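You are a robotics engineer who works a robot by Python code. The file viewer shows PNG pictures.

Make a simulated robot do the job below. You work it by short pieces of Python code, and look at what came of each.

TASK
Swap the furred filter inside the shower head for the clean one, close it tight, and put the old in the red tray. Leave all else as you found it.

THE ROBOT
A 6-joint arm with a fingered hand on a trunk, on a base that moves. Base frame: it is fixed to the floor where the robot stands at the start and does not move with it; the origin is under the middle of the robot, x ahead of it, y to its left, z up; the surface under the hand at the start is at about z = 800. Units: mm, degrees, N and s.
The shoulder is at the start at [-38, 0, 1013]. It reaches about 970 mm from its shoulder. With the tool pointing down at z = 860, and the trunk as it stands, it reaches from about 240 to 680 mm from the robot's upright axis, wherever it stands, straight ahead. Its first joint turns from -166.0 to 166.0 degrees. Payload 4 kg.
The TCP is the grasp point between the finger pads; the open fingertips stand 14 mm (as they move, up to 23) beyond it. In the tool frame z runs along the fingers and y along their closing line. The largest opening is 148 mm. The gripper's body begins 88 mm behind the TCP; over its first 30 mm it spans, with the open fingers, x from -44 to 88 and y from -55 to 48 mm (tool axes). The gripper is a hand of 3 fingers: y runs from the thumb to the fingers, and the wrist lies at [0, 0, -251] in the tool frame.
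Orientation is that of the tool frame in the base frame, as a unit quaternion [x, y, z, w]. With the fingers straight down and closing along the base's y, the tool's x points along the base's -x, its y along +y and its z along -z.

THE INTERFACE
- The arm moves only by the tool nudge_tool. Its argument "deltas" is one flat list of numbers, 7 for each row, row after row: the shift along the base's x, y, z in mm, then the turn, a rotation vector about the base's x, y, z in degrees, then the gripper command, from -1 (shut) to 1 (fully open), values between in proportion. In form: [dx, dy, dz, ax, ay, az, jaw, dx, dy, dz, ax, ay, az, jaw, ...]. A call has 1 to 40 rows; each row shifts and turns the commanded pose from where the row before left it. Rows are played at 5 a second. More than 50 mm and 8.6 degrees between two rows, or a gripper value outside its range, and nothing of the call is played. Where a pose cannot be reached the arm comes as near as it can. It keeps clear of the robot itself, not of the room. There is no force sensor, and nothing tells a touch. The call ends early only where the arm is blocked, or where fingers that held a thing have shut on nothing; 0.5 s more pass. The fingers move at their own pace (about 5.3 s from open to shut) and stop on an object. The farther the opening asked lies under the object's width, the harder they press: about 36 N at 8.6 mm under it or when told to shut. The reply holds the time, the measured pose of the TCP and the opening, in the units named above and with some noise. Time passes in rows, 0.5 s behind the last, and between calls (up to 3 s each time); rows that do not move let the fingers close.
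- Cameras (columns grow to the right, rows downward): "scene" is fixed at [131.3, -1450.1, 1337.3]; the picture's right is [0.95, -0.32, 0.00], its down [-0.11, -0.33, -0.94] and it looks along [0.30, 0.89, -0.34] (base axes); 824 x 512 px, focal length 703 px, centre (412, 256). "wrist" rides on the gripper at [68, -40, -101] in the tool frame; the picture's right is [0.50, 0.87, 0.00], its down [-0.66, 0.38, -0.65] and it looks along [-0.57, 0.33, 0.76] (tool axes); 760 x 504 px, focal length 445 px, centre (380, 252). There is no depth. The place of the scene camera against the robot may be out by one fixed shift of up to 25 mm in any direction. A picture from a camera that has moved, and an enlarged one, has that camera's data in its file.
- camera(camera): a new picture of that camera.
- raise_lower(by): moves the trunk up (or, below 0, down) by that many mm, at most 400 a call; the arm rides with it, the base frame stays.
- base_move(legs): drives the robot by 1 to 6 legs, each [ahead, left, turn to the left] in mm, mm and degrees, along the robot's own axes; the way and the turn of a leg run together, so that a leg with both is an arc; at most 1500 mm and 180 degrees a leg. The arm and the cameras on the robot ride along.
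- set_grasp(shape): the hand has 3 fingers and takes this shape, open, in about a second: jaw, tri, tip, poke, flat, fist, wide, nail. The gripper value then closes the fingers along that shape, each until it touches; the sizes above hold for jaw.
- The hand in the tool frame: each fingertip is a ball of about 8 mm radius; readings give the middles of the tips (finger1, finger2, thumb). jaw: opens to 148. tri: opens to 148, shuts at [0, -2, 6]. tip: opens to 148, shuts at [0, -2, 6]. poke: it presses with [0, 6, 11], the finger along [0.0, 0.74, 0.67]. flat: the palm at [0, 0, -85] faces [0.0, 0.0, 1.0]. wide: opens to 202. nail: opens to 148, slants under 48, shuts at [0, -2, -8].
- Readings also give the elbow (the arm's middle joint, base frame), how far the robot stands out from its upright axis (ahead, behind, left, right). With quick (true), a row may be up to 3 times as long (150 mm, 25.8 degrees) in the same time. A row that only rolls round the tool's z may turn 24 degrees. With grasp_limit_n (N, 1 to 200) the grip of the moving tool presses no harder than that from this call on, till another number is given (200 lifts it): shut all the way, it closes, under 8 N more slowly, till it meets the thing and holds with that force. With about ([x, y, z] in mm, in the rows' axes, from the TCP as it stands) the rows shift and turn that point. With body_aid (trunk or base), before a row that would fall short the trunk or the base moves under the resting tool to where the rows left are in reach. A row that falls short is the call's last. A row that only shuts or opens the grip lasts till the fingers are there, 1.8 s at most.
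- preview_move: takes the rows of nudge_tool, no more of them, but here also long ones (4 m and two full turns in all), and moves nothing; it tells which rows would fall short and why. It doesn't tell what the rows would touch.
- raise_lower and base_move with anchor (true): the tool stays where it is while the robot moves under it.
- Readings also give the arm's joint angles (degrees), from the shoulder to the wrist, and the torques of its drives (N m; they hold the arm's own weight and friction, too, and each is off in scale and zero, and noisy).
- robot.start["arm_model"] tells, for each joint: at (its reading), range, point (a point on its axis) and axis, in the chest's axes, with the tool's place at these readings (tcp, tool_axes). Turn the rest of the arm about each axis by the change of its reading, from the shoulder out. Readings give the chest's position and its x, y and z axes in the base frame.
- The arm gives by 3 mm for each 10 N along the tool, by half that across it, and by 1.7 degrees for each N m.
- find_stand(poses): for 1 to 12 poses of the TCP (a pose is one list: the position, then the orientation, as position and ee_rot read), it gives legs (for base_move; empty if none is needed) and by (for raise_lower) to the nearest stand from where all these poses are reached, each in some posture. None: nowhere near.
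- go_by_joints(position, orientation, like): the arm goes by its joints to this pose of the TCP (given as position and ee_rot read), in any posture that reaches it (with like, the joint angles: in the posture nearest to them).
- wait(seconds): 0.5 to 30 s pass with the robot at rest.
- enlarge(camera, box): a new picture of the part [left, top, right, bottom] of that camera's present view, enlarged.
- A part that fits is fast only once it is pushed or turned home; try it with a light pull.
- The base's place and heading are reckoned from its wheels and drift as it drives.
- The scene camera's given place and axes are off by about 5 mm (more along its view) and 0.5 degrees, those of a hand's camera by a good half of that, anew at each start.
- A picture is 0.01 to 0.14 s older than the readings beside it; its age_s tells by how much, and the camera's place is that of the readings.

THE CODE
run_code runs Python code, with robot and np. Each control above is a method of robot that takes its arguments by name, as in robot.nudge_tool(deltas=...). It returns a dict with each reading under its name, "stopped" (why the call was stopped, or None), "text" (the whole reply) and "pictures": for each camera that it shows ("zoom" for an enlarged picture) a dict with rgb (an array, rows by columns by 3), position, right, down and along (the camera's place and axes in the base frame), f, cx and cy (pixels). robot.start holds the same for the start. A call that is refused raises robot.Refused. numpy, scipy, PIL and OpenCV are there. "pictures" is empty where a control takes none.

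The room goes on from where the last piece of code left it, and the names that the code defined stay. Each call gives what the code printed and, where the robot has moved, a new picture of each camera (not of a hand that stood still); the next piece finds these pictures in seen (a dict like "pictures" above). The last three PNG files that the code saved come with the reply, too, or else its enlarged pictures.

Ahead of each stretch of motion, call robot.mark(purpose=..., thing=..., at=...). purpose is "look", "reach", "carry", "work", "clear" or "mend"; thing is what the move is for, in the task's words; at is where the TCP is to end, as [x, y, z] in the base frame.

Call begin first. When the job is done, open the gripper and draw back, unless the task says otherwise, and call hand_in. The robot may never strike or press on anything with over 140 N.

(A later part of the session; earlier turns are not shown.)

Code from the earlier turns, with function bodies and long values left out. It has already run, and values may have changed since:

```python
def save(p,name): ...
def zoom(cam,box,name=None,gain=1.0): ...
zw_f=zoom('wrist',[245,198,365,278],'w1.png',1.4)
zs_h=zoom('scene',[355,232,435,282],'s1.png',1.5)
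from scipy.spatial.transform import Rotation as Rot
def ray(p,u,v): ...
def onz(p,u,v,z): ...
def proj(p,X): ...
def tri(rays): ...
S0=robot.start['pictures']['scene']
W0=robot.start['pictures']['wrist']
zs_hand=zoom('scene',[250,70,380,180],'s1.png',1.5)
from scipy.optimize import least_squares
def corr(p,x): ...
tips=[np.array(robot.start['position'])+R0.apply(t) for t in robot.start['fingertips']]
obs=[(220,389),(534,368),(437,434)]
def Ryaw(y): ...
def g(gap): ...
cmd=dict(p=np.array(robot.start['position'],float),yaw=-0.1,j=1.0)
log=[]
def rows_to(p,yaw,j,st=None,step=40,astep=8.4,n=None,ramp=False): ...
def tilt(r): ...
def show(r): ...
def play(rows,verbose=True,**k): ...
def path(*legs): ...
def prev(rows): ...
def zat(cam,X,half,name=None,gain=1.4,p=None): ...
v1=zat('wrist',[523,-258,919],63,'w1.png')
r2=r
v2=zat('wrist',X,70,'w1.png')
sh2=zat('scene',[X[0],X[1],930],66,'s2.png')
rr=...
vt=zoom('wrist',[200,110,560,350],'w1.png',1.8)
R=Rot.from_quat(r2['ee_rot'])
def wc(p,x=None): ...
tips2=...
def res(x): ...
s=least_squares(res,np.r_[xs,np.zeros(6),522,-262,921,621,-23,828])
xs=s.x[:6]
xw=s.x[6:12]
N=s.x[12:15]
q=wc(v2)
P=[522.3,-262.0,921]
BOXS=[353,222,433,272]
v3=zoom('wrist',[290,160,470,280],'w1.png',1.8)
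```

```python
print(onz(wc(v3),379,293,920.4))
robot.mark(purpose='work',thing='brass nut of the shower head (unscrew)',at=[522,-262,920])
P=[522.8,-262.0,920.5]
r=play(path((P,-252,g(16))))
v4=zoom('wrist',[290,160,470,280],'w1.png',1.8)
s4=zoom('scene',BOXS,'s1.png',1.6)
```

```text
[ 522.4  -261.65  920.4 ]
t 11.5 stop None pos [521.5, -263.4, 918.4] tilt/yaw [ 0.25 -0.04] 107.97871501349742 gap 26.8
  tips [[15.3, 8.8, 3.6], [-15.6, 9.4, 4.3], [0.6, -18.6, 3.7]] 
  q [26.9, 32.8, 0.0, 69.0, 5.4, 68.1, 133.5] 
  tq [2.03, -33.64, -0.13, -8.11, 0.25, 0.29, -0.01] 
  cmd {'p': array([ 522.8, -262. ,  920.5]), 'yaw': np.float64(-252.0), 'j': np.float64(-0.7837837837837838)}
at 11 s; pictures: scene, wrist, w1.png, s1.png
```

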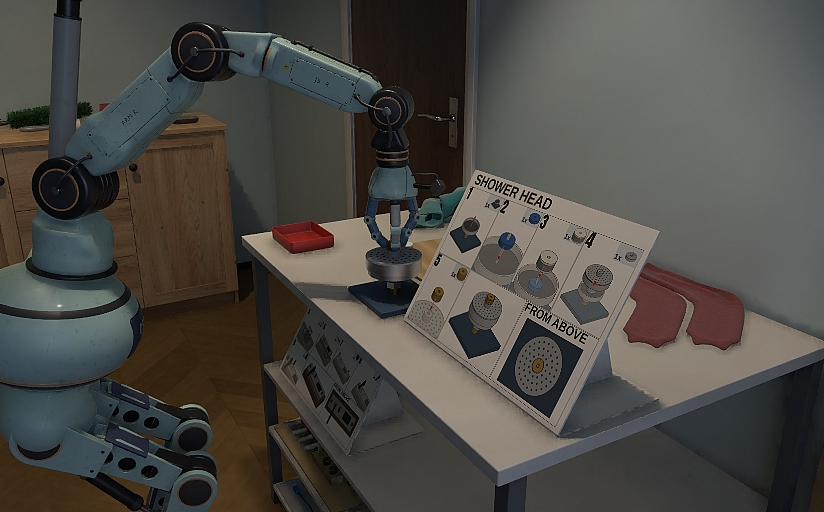

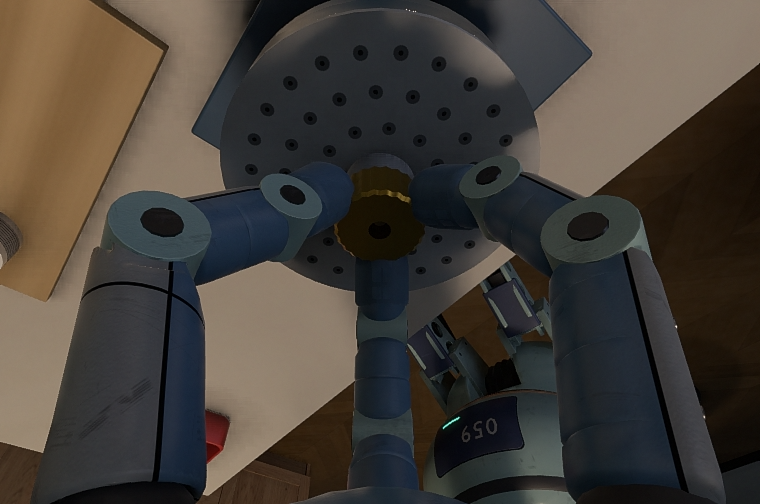

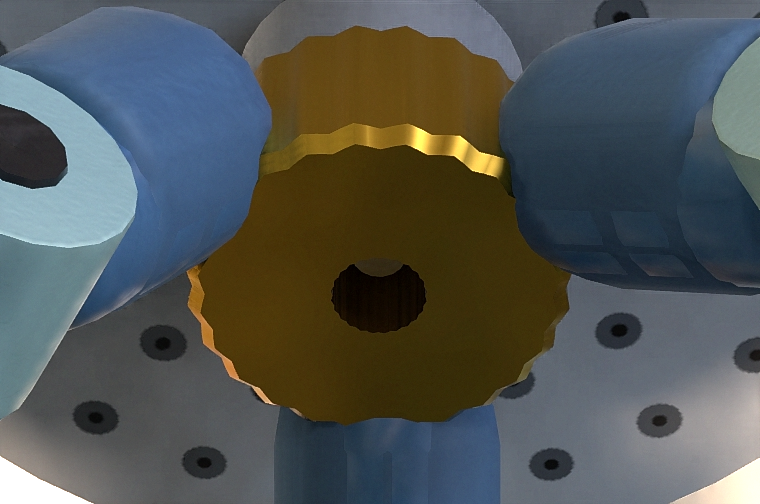

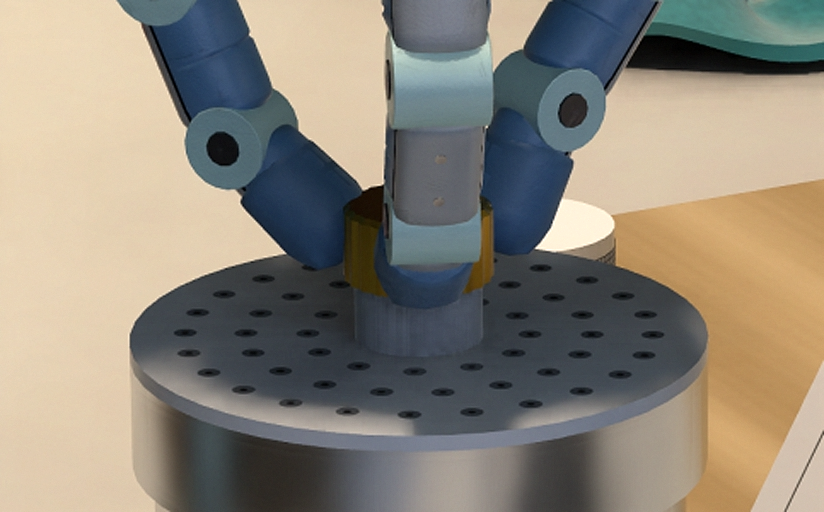

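```python
r=play(path((P,-132,g(16),dict(astep=20))))
v5=zoom('wrist',[290,160,470,280],'w1.png',1.8)
s5=zoom('scene',BOXS,'s1.png',1.6)
```

```text
t 13.4 stop None pos [522.6, -263.4, 919.5] tilt/yaw [-0.1  -0.05] -131.48178819829243 gap 26.7
  tips [[15.3, 8.8, 3.6], [-15.6, 8.9, 3.9], [0.3, -17.6, 3.6]] 
  q [26.8, 33.1, 0.0, 68.4, 5.3, 68.7, 13.2] 
  tq [5.82, -34.09, -0.52, -6.76, -0.4, 0.52, -0.02] 
  cmd {'p': array([ 522.8, -262. ,  920.5]), 'yaw': np.float64(-132.0), 'j': np.float64(-0.7837837837837838)}
at 13 s; pictures: scene, wrist, w1.png, s1.png
```

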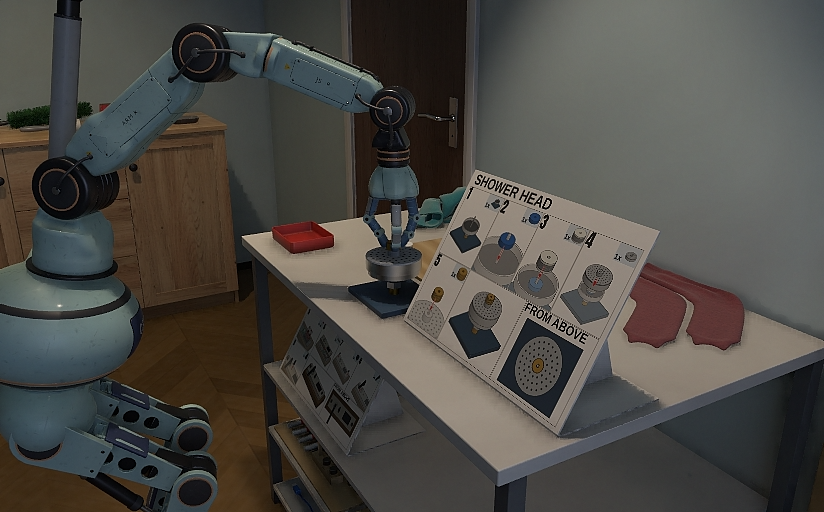

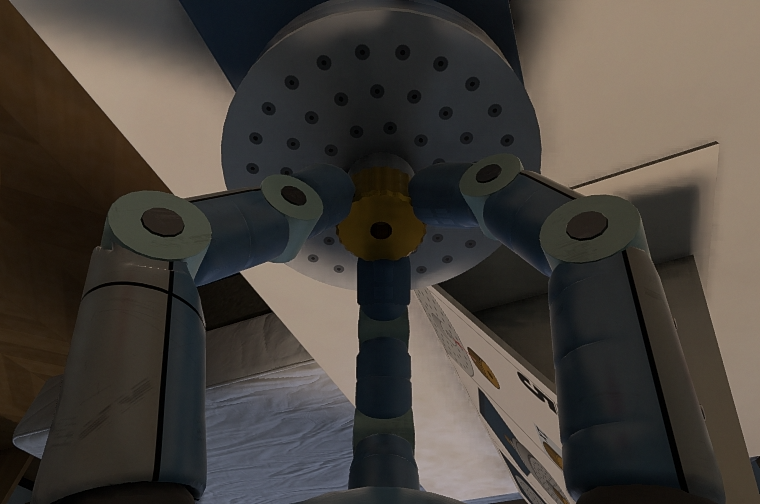

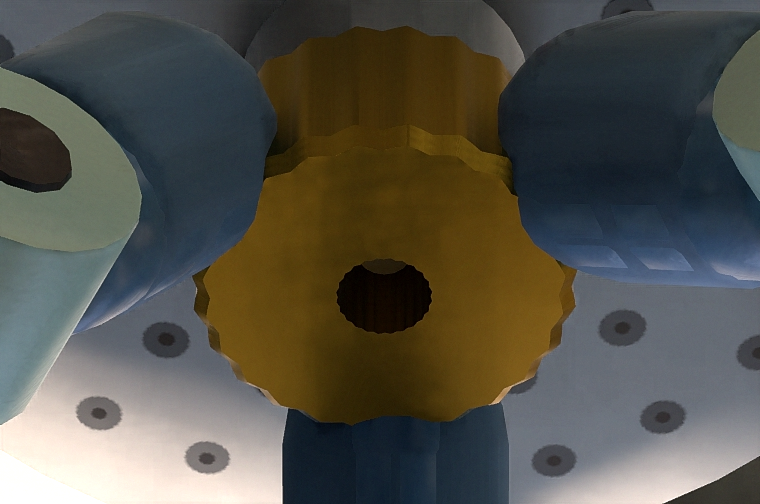

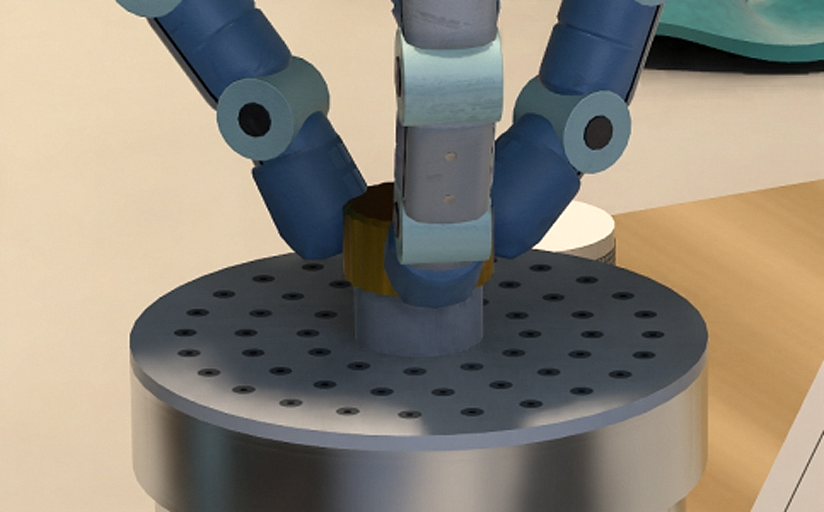

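```python
P=[522.7,-262.9,921.3]
try:
    r=play(path((P,50,g(16),dict(astep=23))))
except robot.Refused as e:
    print('refused',e)
v6=zoom('wrist',[290,160,470,280],'w1.png',1.8)
s6=zoom('scene',BOXS,'s1.png',1.6)
```

```text
t 15.3 stop None pos [520.5, -263.7, 920.2] tilt/yaw [-0.25  0.26] 50.15822637970909 gap 26.8
  tips [[13.9, 9.6, 3.7], [-15.1, 8.0, 3.2], [0.3, -17.6, 3.6]] 
  q [27.0, 33.2, 0.0, 68.3, 5.6, 69.0, -168.7] 
  tq [5.57, -34.97, -0.22, -8.78, -0.39, -0.74, 0.03] 
  cmd {'p': array([ 522.7, -262.9,  921.3]), 'yaw': np.float64(50.0), 'j': np.float64(-0.7837837837837838)}
at 15 s; pictures: scene, wrist, w1.png, s1.png
```

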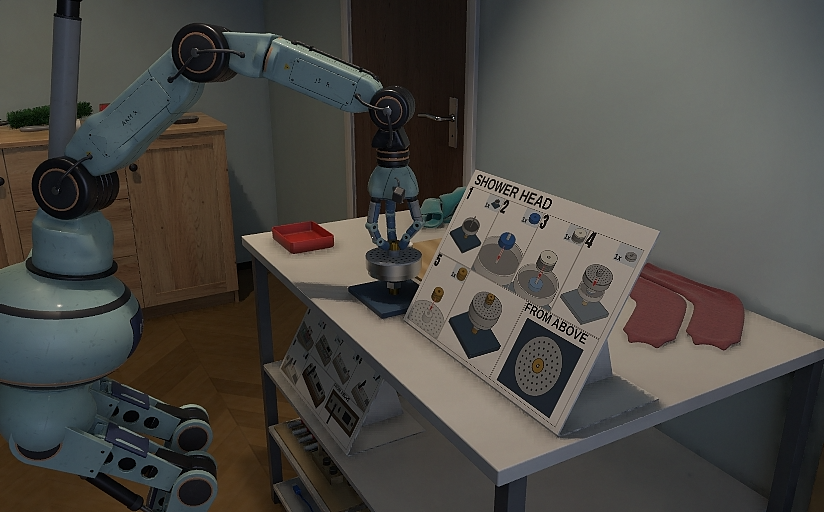

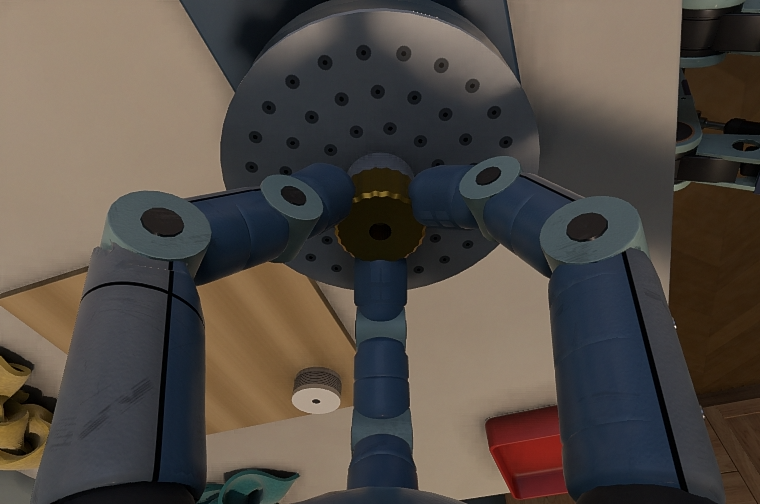

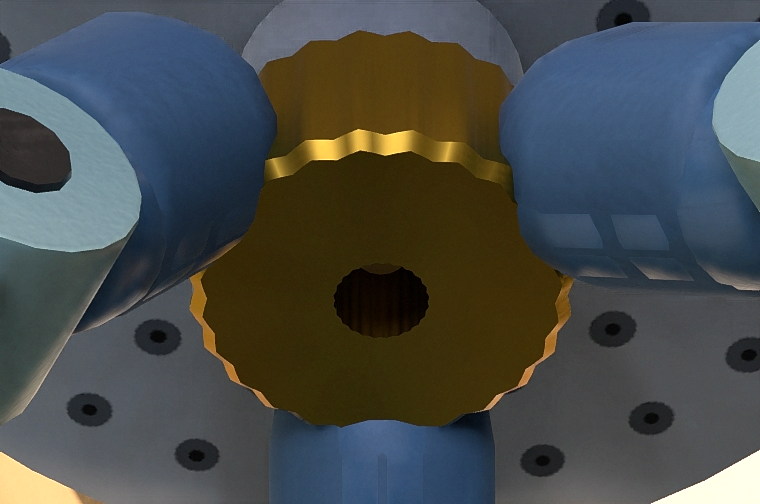

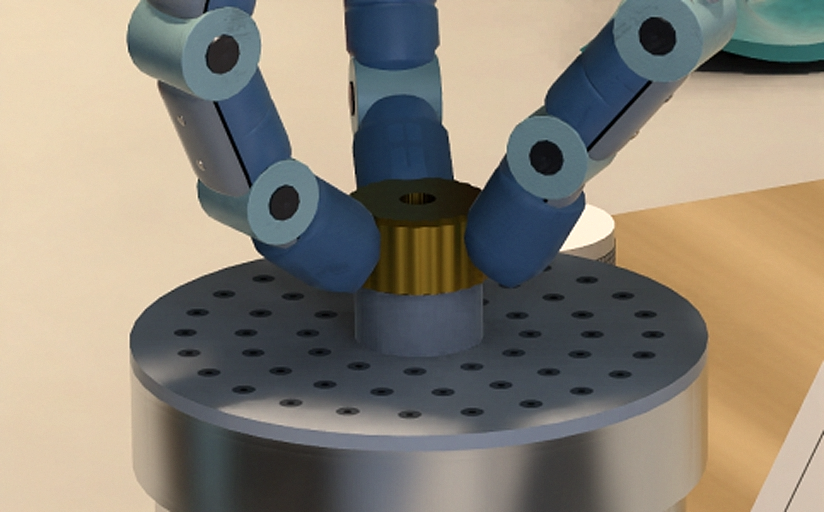

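```python
vf6=zoom('wrist',[253,350,379,434],'w2.png',1.4)
turned=327
def stroke(z0,y0=-286,y1=50,xy=(522.3,-263.0)):
    global turned
    p0=[*xy,z0]; p1=[*xy,z0+(y1-y0)/360]
    rows=path((cmd['p'],cmd['yaw'],g(37)),(p0,y0,g(37),dict(astep=23)))
    ra=play(rows,verbose=False)
    print('open',ra['position'],ra['joint torques'],ra['joint angles'][-1],ra['stopped'])
    if ra['stopped']: return ra
    r=play(path((p0,y0,g(16)),(p1,y1,g(16),dict(astep=23))))
    turned+=y1-y0
    return r
r=stroke(922.0)
v7=zoom('wrist',[290,160,470,280],'w1.png',1.8)
s7=zoom('scene',BOXS,'s1.png',1.6)
```

```text
open [521.7, -264.8, 920.9] [3.17, -29.6, -0.15, -6.3, 0.01, -0.13, -0.06] 167.4 None
t 24.6 stop None pos [521.7, -264.4, 920.6] tilt/yaw [ 0.15 -0.05] 50.414515407503096 gap 23.1
  tips [[14.5, 9.1, 5.3], [-15.5, 9.4, 5.4], [-0.1, -18.1, 4.8]] 
  q [27.0, 32.9, 0.0, 68.6, 5.4, 68.6, -168.8] 
  tq [3.38, -31.96, -0.14, -8.22, 0.01, -0.51, 0.01] 
  cmd {'p': array([ 522.3 , -263.  ,  922.93]), 'yaw': np.float64(50.0), 'j': np.float64(-0.7837837837837838)}
at 25 s; pictures: scene, wrist, w2.png, w1.png, s1.png
```

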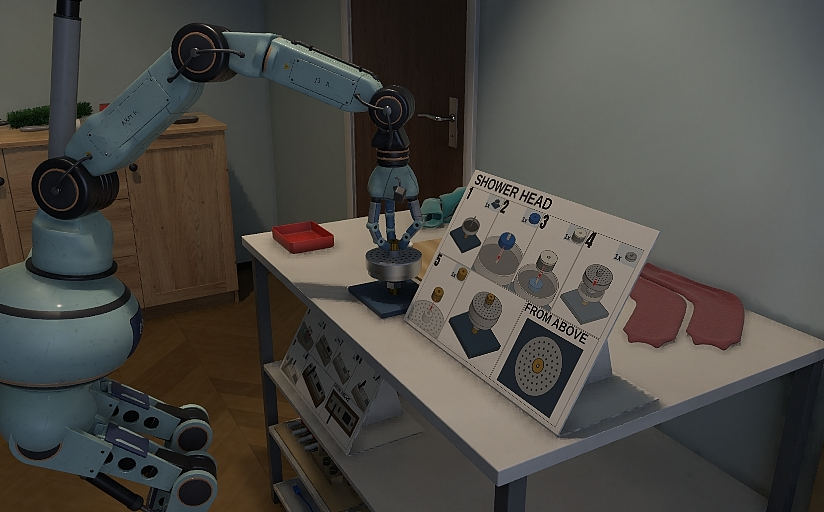

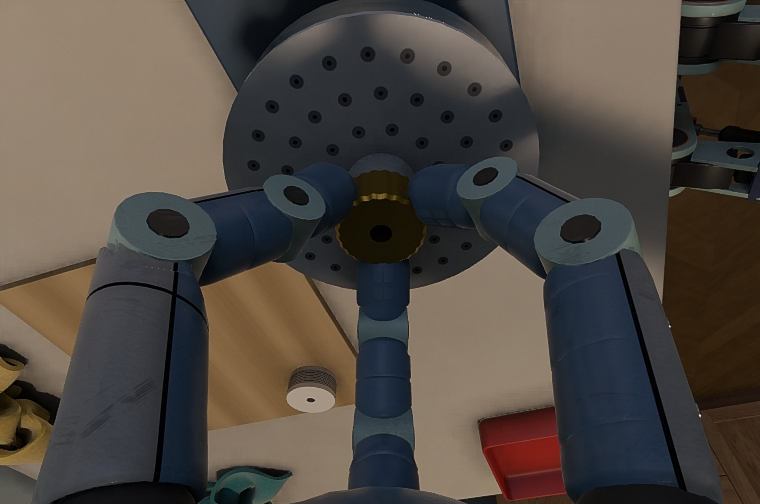

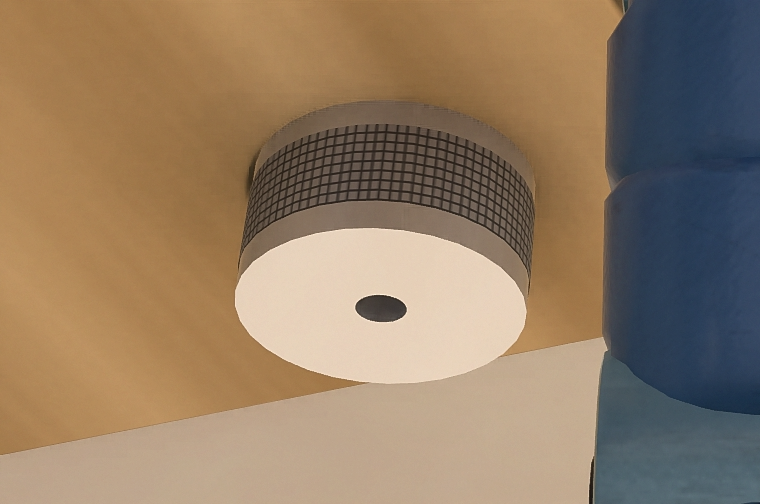

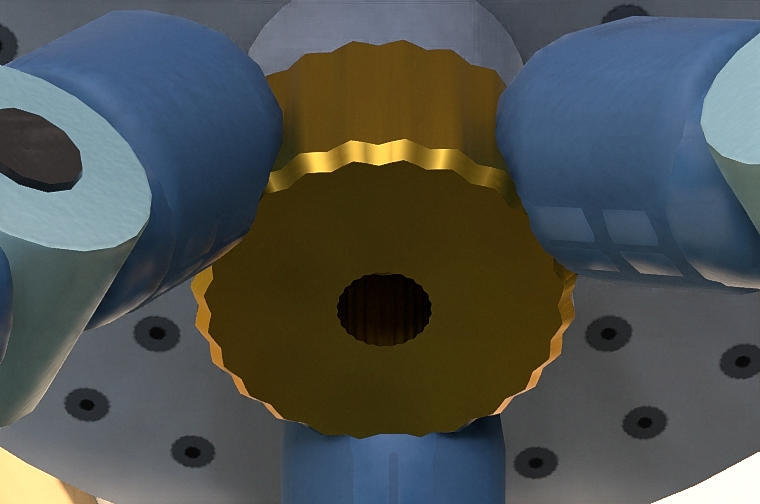

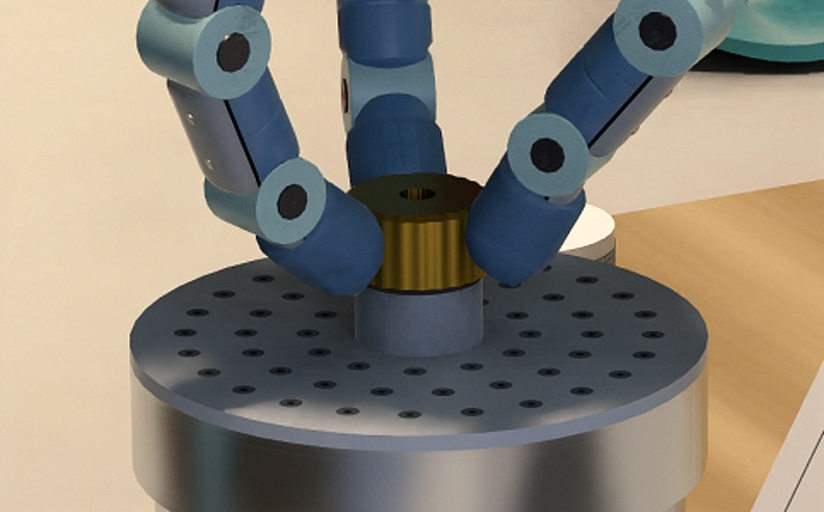

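```python
for l in log: print(l['time_s'],l['position'],l['robot x, y, heading'],l['chest position'],l['joint angles'][:4],l['finger_gap'])
print(tri([ray(wc(zw_f),377.5,290),ray(wc(vf6),381,308.5)]))
for v,uv,z in [(v3,(379,293),0),(v4,(379,296),.07),(v5,(384,296),.4),(v6,(381,300.5),.9),(v7,(384,309.5),1.85)]:
    print(onz(wc(v),*uv,920.4+z),v['position'])
```

```text
3.6 [504.8, -224.9, 1003.5] [0.3, 0.1, 0.3] [-67.6, 0.3, 1019.5] [24.9, 24.3, 0.0, 69.4] 79.1
7.7 [521.2, -262.1, 957.0] [0.3, 0.1, 0.3] [-67.8, 0.5, 1019.5] [27.3, 31.4, 0.0, 65.2] 47.3
10.4 [521.2, -263.0, 918.4] [0.3, 0.1, 0.3] [-67.5, 0.2, 1018.7] [26.9, 32.9, 0.0, 68.8] 26.9
11.5 [521.5, -263.4, 918.4] [0.3, 0.1, 0.3] [-67.9, 0.1, 1018.7] [26.9, 32.8, 0.0, 69.0] 26.8
13.4 [522.6, -263.4, 919.5] [0.3, 0.1, 0.3] [-67.5, 0.3, 1018.7] [26.8, 33.1, 0.0, 68.4] 26.7
15.3 [520.5, -263.7, 920.2] [0.3, 0.1, 0.3] [-68.0, 0.5, 1018.7] [27.0, 33.2, 0.0, 68.3] 26.8
20.2 [521.7, -264.8, 920.9] [0.3, 0.1, 0.3] [-67.7, -0.2, 1019.6] [27.0, 32.9, 0.0, 68.5] 36.5
24.6 [521.7, -264.4, 920.6] [0.3, 0.1, 0.3] [-67.7, -0.2, 1019.6] [27.0, 32.9, 0.0, 68.6] 23.1
(array([616.95, -24.92, 828.44]), [np.float64(3.008975039290858), np.float64(3.0089750392909025)])
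[ 522.4  -261.65  920.4 ] [ 552.1 -333.8 1020.4]
[ 522.87 -262.87  920.47] [ 579.  -315.3 1020. ]
[ 520.64 -257.5   920.8 ] [ 537.  -182.2 1019.8]
[ 521.01 -264.14  921.3 ] [ 507.  -340.6 1019.5]
[ 522.01 -260.84  922.25] [ 507.4 -338.7 1022. ]
at 25 s; pictures: none, as the robot has not moved
```

```python
r=stroke(923.2,xy=(522.3,-262.6))
v8=zoom('wrist',[290,160,470,280],'w1.png',1.8)
s8=zoom('scene',BOXS,'s1.png',1.6)
print(turned,onz(wc(v8),384,309.5,920.4+turned/360),v8['position'])
```

```text
open [521.6, -263.4, 922.5] [3.52, -28.98, -0.04, -6.28, -0.03, -0.01, 0.04] 167.7 None
t 33.1 stop None pos [522.0, -263.2, 922.7] tilt/yaw [-0.21 -0.1 ] 50.05473333116302 gap 22.8
  tips [[14.9, 8.8, 5.1], [-15.4, 10.0, 5.7], [0.1, -17.8, 5.4]] 
  q [26.8, 33.1, 0.0, 68.0, 5.1, 69.3, -168.3] 
  tq [3.91, -32.43, -0.32, -8.53, -0.1, -0.16, -0.08] 
  cmd {'p': array([ 522.3 , -262.6 ,  924.13]), 'yaw': np.float64(50.0), 'j': np.float64(-0.7837837837837838)}
999 [ 521.93 -260.38  923.17] [ 507.5 -338.7 1024.1]
at 33 s; pictures: scene, wrist, w1.png, s1.png
```

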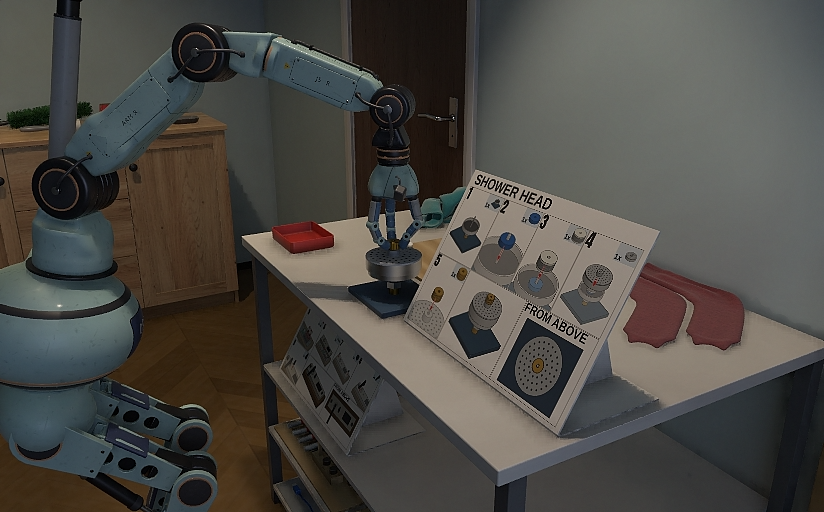

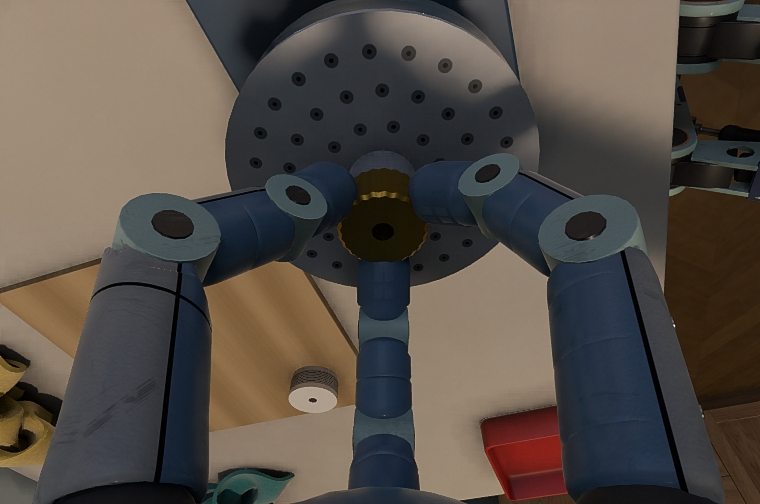

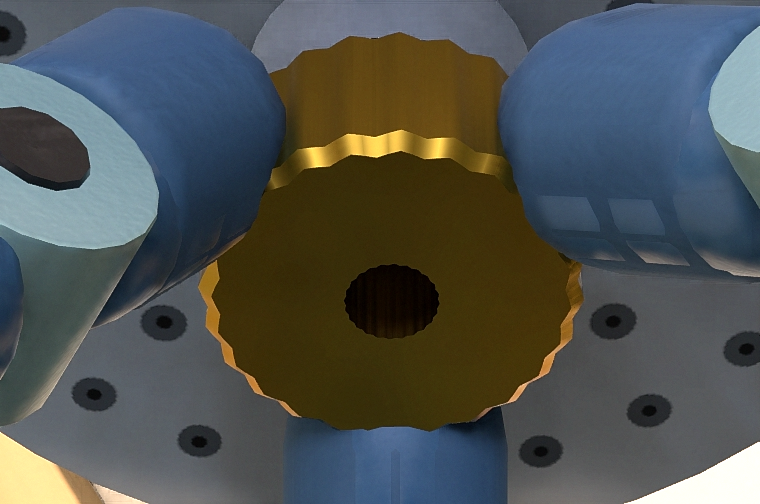

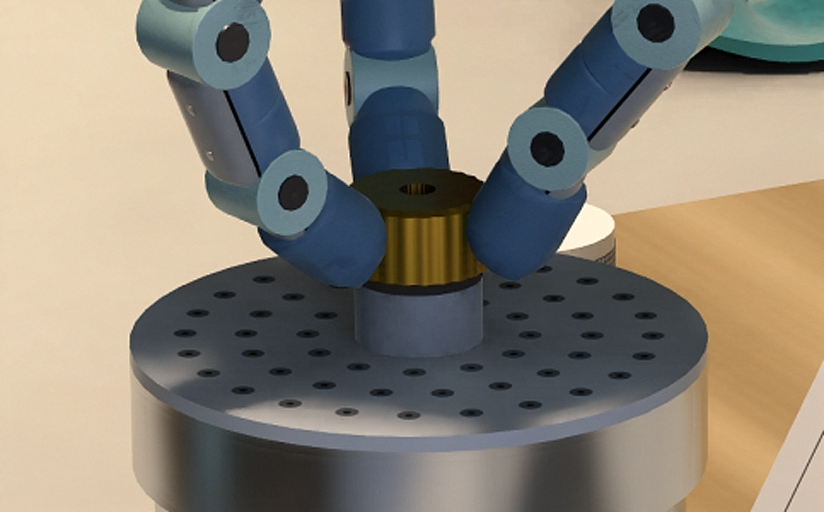

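```python
r=stroke(924.3,xy=(522.3,-262.6))
v9=zoom('wrist',[290,160,470,280],'w1.png',1.8)
s9=zoom('scene',BOXS,'s1.png',1.6)
print(turned,v9['position'])
```

```text
open [521.4, -263.9, 923.3] [2.99, -29.36, -0.32, -6.69, -0.14, -0.04, 0.02] 167.5 None
t 41.6 stop None pos [521.7, -263.7, 923.3] tilt/yaw [0.21 0.1 ] 50.310921290775276 gap 25.9
  tips [[16.0, 9.3, 4.0], [-16.9, 9.0, 4.8], [-0.7, -17.9, 5.4]] 
  q [27.0, 32.8, 0.0, 68.3, 5.5, 69.0, -168.7] 
  tq [4.2, -34.52, -0.13, -8.78, -0.08, -0.12, -0.06] 
  cmd {'p': array([ 522.3 , -262.6 ,  925.23]), 'yaw': np.float64(50.0), 'j': np.float64(-0.7837837837837838)}
1335 [ 508.1 -339.6 1023.4]
at 42 s; pictures: scene, wrist, w1.png, s1.png
```

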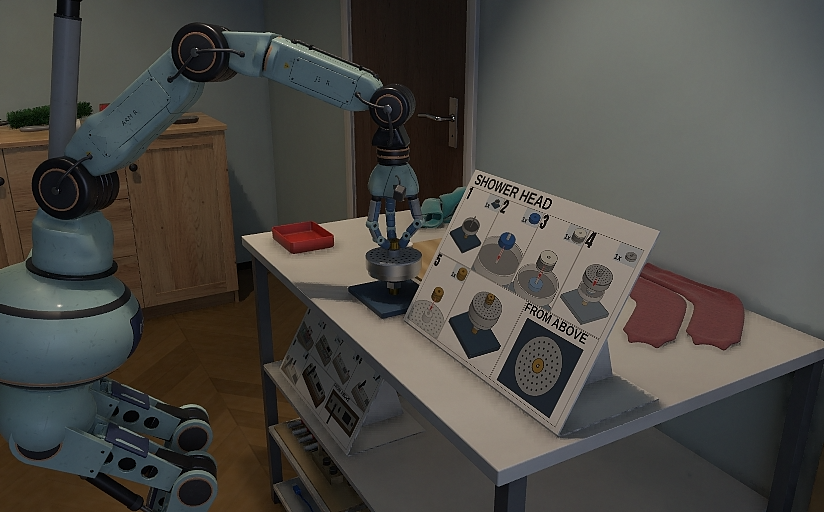

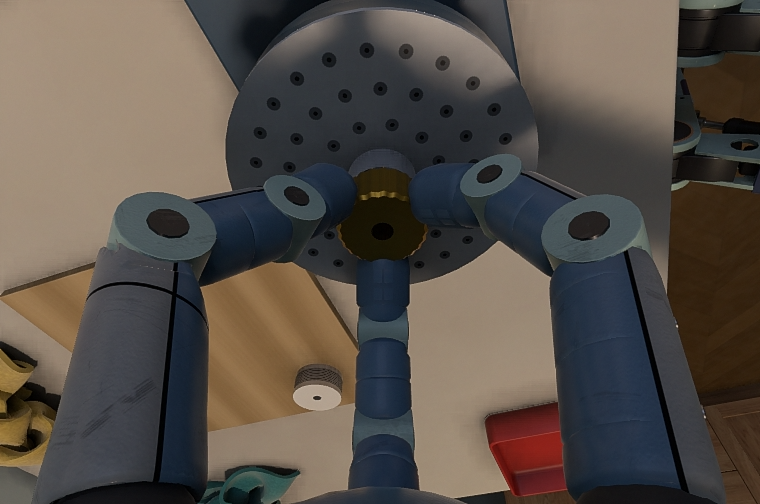

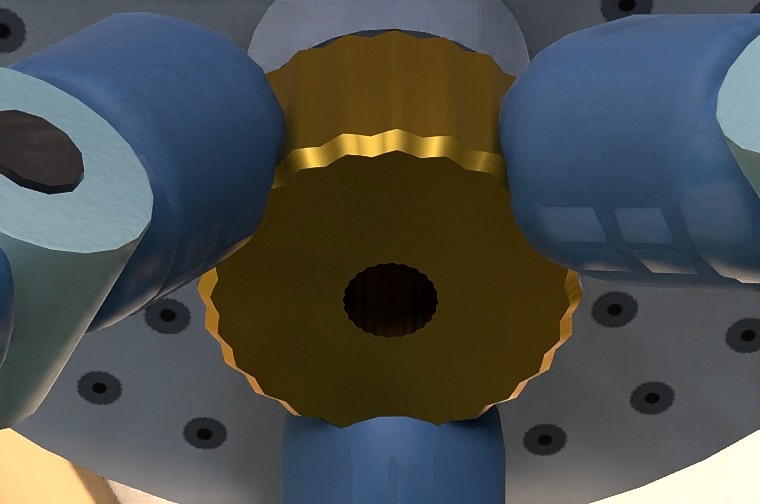

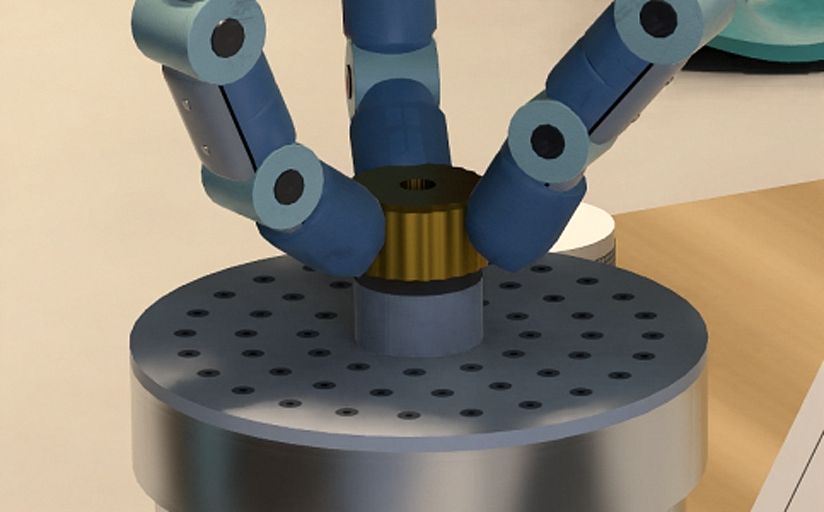

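```python
r=stroke(925.2,xy=(522.3,-262.6))
v10=zoom('wrist',[290,160,470,280],'w1.png',1.8)
s10=zoom('scene',BOXS,'s1.png',1.6)
print(turned,v10['position'])
```

```text
open [521.7, -262.0, 924.6] [3.74, -29.5, -0.21, -6.2, -0.01, -0.1, -0.08] 167.3 None
t 50.3 stop None pos [522.8, -264.6, 926.5] tilt/yaw [-0.1   0.21] 50.46310117295541 gap 23.5
  tips [[14.7, 9.6, 5.2], [-17.0, 9.5, 5.1], [0.1, -18.5, 4.8]] 
  q [27.0, 33.1, 0.0, 67.3, 5.5, 70.0, -169.0] 
  tq [3.72, -29.7, -0.33, -6.81, -0.08, -0.09, 0.0] 
  cmd {'p': array([ 522.3 , -262.6 ,  926.13]), 'yaw': np.float64(50.0), 'j': np.float64(-0.7837837837837838)}
1671 [ 508.7 -341.  1027.9]
at 50 s; pictures: scene, wrist, w1.png, s1.png
```

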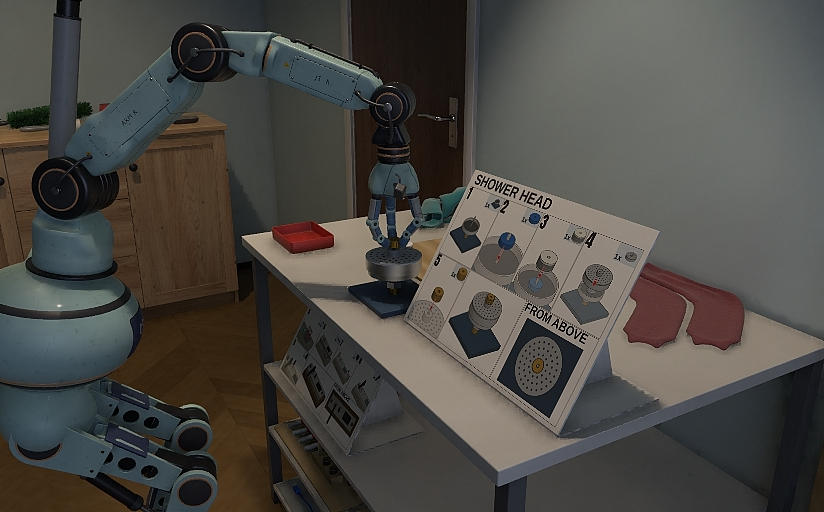

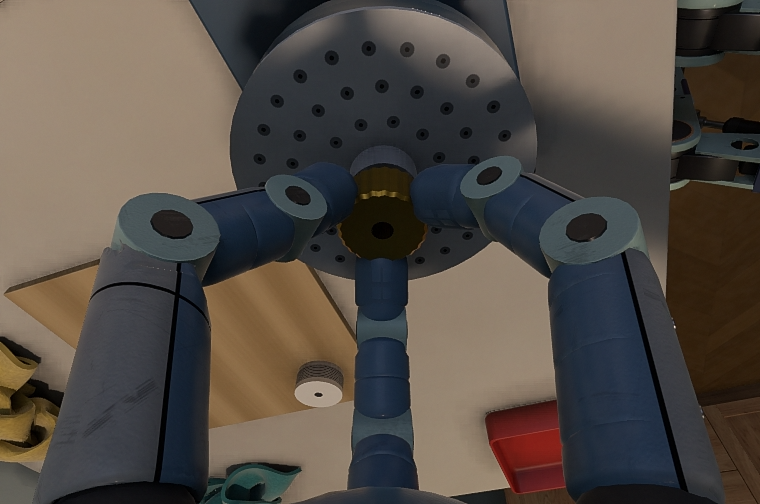

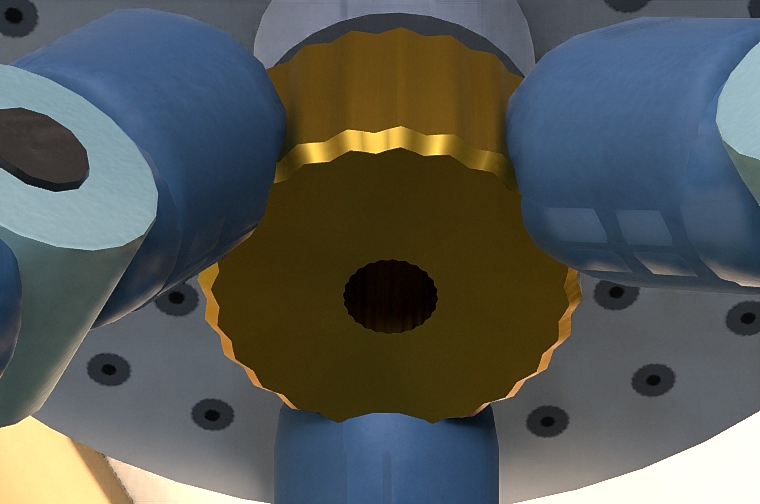

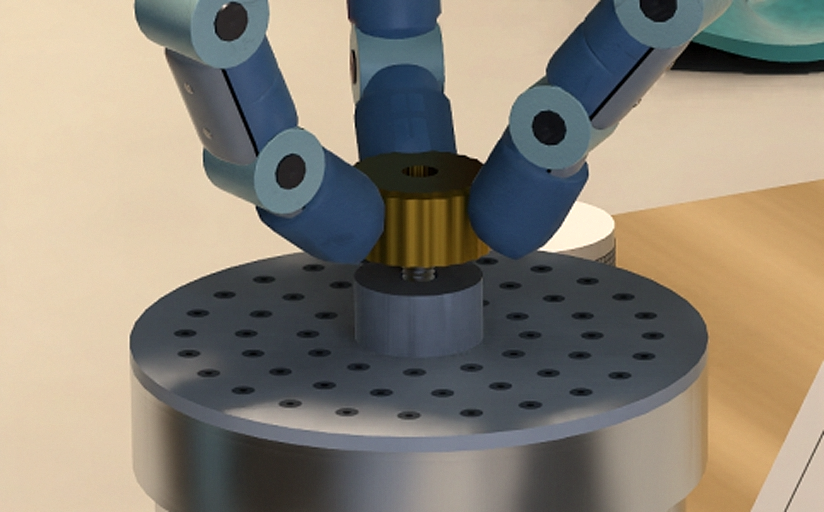

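```python
print([list(l['pictures'].keys()) for l in log][:3])
q=wc(vf6); Ft=onz(q,381,308.5,828.3); print(Ft,'dia',np.linalg.norm(onz(q,235,299,828.3)-onz(q,527,313,828.3)),'hole',np.linalg.norm(onz(q,355,307,828.3)-onz(q,407,310,828.3)))
e=onz(q,385,228,828.3); print([(h,proj(q,e-[0,0,h])) for h in (18,20,22,24)])
S=corr(S0,xs)
print('table edge',onz(S,243,235,800),onz(S,499,473,800))
Wn=robot.camera(camera='wrist')['pictures']['wrist']
vtr=zoom('wrist',[460,390,580,470],'w1.png',1.6)
zs_b=zoom('scene',[380,225,470,290],'s1.png',1.6)
```

```text
[[], [], []]
[613.71 -28.34 828.3 ] dia 39.00385922894613 hole 6.955351017485242
[(18, array([398.89, 109.31])), (20, array([400.36,  96.69])), (22, array([401.82,  84.18])), (24, array([403.27,  71.76]))]
table edge [290.16 249.5  800.  ] [ 483.65 -809.23  800.  ]
at 50 s; pictures: w1.png, s1.png
```

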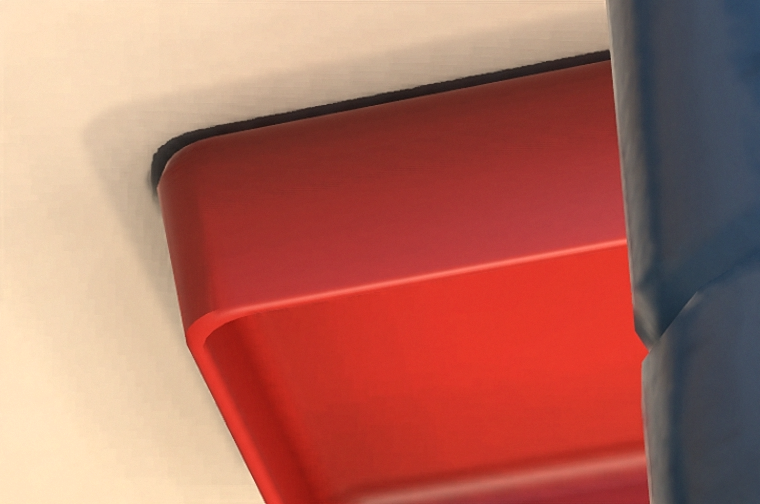

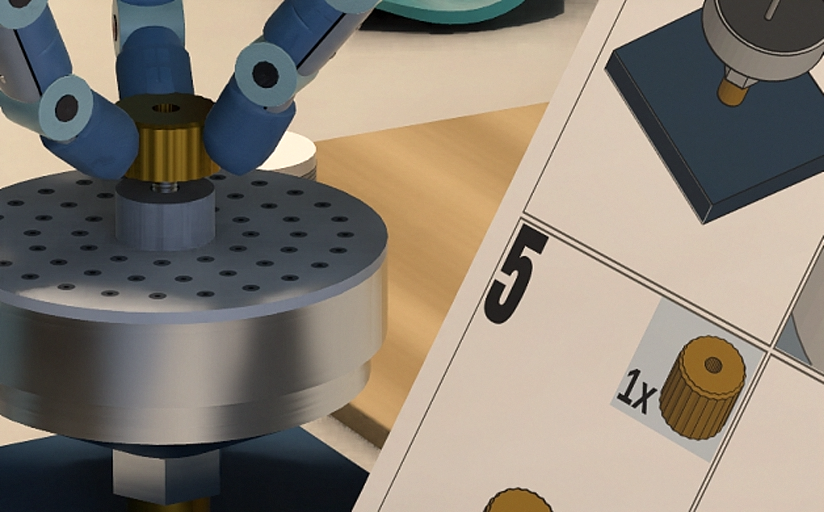

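```python
def flow(pts,yaw,j,vmax=36,v0=6,v1=4,acc=9,rad=25,yaw_span=(0.0,1.0),st=None,jfun=None):
    st=st or cmd
    W=[np.array(st['p'],float)]+[np.array(p,float) for p in pts]
    C=[W[0]]
    for i in range(1,len(W)-1):
        a,b,c=W[i-1],W[i],W[i+1]; la,lc=np.linalg.norm(b-a),np.linalg.norm(c-b)
        rr_=rad[i-1] if hasattr(rad,'__len__') else rad
        ra=min(rr_,la/2 if i>1 else la*0.9); rc=min(rr_,lc/2 if i<len(W)-2 else lc*0.9)
        A=b+(a-b)/la*ra; B=b+(c-b)/lc*rc
        for t in np.linspace(0,1,12): C.append((1-t)**2*A+2*t*(1-t)*b+t*t*B)
    C.append(W[-1]); C=np.array(C); s=np.r_[0,np.cumsum(np.linalg.norm(np.diff(C,axis=0),axis=1))]; L=s[-1]
    dy=yaw-st['yaw']; ya,yb=yaw_span[0]*L,yaw_span[1]*L
    ss=np.linspace(0,L,2000)
    v=np.minimum(vmax,np.minimum(np.sqrt(v0**2+2*acc*ss),np.sqrt(v1**2+2*acc*0.6*(L-ss))))
    if abs(dy)>0: v=np.where((ss>=ya)&(ss<=yb),np.minimum(v,8.3*(yb-ya)/abs(dy)),v)
    T=np.r_[0,np.cumsum(np.diff(ss)/((v[1:]+v[:-1])/2))]; n=int(np.ceil(T[-1]))
    sk=np.interp(np.linspace(0,T[-1],n+1),T,ss)
    Pk=np.array([np.interp(sk,s,C[:,i]) for i in range(3)]).T; Yk=dy*np.clip((sk-ya)/(yb-ya),0,1)
    return [[*(Pk[i+1]-Pk[i]),0,0,Yk[i+1]-Yk[i],(jfun(Pk[i+1]) if jfun else j)] for i in range(n)]
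NUT=[630,-120,822.5]
rows=flow([[522.3,-262.6,952],[600,-160,945],[630,-120,885],NUT],20,g(16),v0=2,v1=2,acc=6,rad=[14,30,30],yaw_span=(0.1,0.9))
print(len(rows)); print(np.array(rows)[:,[0,1,2,5]]); prev(rows)
robot.mark(purpose='carry',thing='brass nut of the shower head',at=NUT)
r=play(rows)
v11=zoom('wrist',[290,160,470,280],'w1.png',1.8)
s11=zat('scene',[630,-120,820],40,'s1.png',1.6)
```

```text
16
[[  0.     0.     4.52   0.  ]
 [  0.07   0.1    9.81   0.  ]
 [  5.48   7.24  10.52  -0.14]
 [ 12.29  16.23  -0.6   -2.69]
 [ 15.49  20.45  -1.4   -3.39]
 [ 18.68  24.66  -1.68  -4.09]
 [ 19.08  25.22  -4.28  -4.23]
 [ 14.68  19.48 -14.96  -3.81]
 [ 10.09  13.45 -19.4   -3.39]
 [  7.31   9.75 -18.85  -2.97]
 [  3.58   4.78 -18.34  -2.55]
 [  0.93   1.24 -16.07  -2.13]
 [  0.01   0.01 -12.99  -0.6 ]
 [  0.     0.    -9.82   0.  ]
 [  0.     0.    -6.64   0.  ]
 [  0.     0.    -3.47   0.  ]]
every row is in reach
fingertips at the last pose, as now bent (base frame): [[612.0, -117.0, 818.0], [643.0, -107.0, 818.0], [636.0, -138.0, 818.0]]
t 53.7 stop None pos [630.1, -120.9, 822.5] tilt/yaw [0.07 0.25] 20.03559488375911 gap 23.2
  tips [[15.2, 8.8, 5.5], [-16.1, 9.5, 4.9], [0.1, -18.5, 4.8]] 
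  q [10.7, 49.2, 0.0, 51.9, 2.5, 68.0, -121.6] 
  tq [2.26, -34.41, 0.0, -6.16, -0.07, -0.11, 0.07] 
  cmd {'p': array([ 630. , -120. ,  822.5]), 'yaw': np.float64(20.0), 'j': np.float64(-0.7837837837837838)}
at 54 s; pictures: scene, wrist, w1.png, s1.png
```

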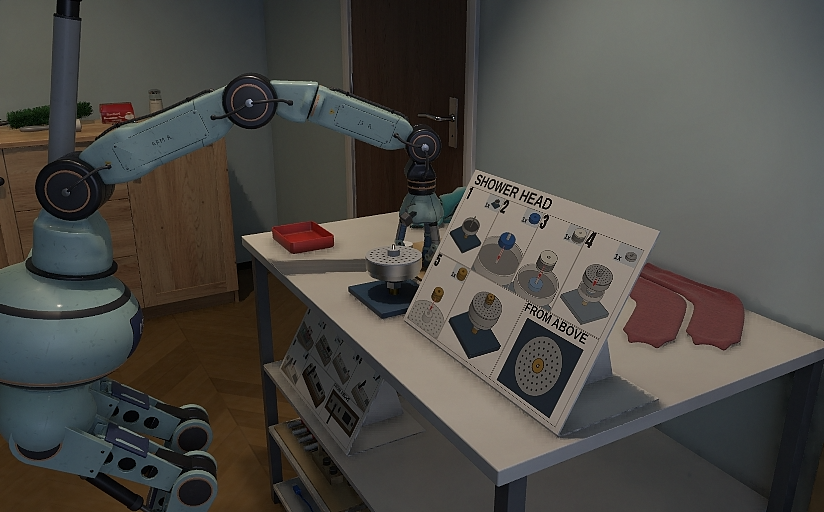

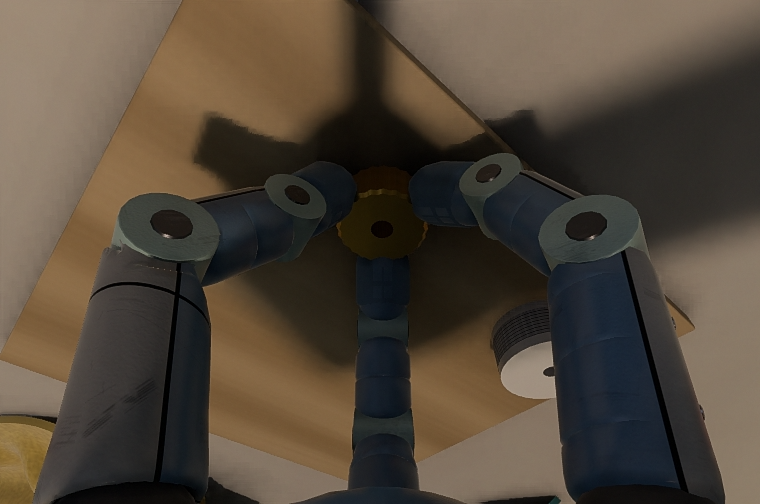

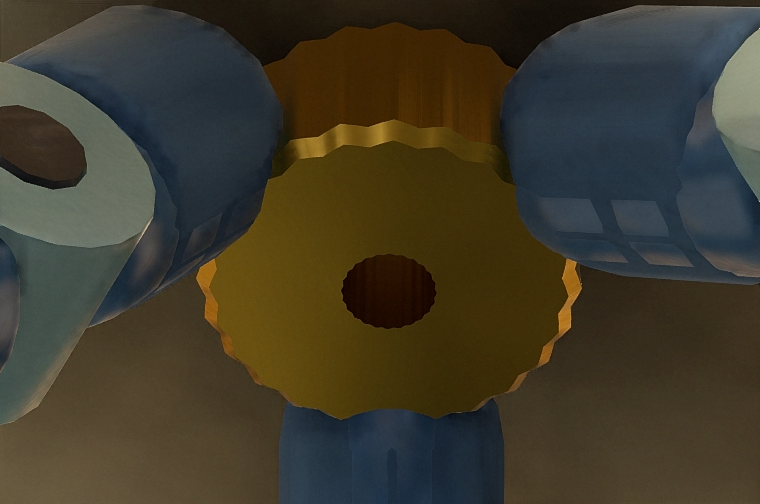

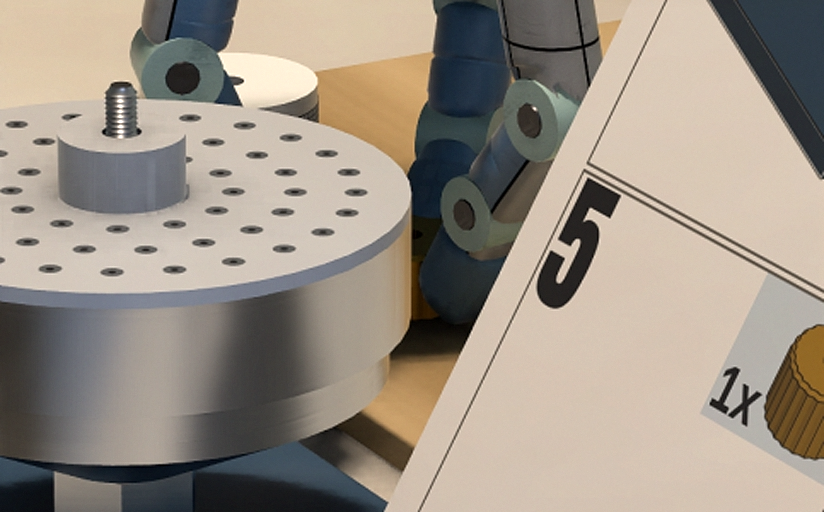

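```python
Wb=seen['wrist']
print(tri([ray(wc(Wb),695,328),ray(wc(W0),368,210.5)]))
print(tri([ray(wc(Wb),-1,358),ray(wc(Wn),4,293)]))
r=play(path(([630,-120,820.5],20,g(16))))
v11=zoom('wrist',[290,160,470,280],'w1.png',1.8)
s11=zat('scene',[630,-120,820],40,'s1.png',1.6)
```

```text
(array([570.64,  17.92, 804.62]), [np.float64(0.20448863298652395), np.float64(0.20448863298670805)])
(array([ 804.9 , -162.99,  811.51]), [np.float64(0.4183898567910437), np.float64(0.41838985679104473)])
t 54.1 stop None pos [630.1, -120.9, 822.1] tilt/yaw [0.19 0.27] 20.03543853797877 gap 23.2
  tips [[15.2, 8.8, 5.5], [-16.1, 9.5, 4.9], [0.1, -18.5, 4.8]] 
  q [10.7, 49.2, 0.0, 51.9, 2.5, 67.9, -121.5] 
  tq [1.94, -30.26, 0.03, -5.3, -0.12, -0.14, 0.08] 
  cmd {'p': array([ 630. , -120. ,  820.5]), 'yaw': np.float64(20.0), 'j': np.float64(-0.7837837837837838)}
at 54 s; pictures: scene, wrist, w1.png, s1.png
```

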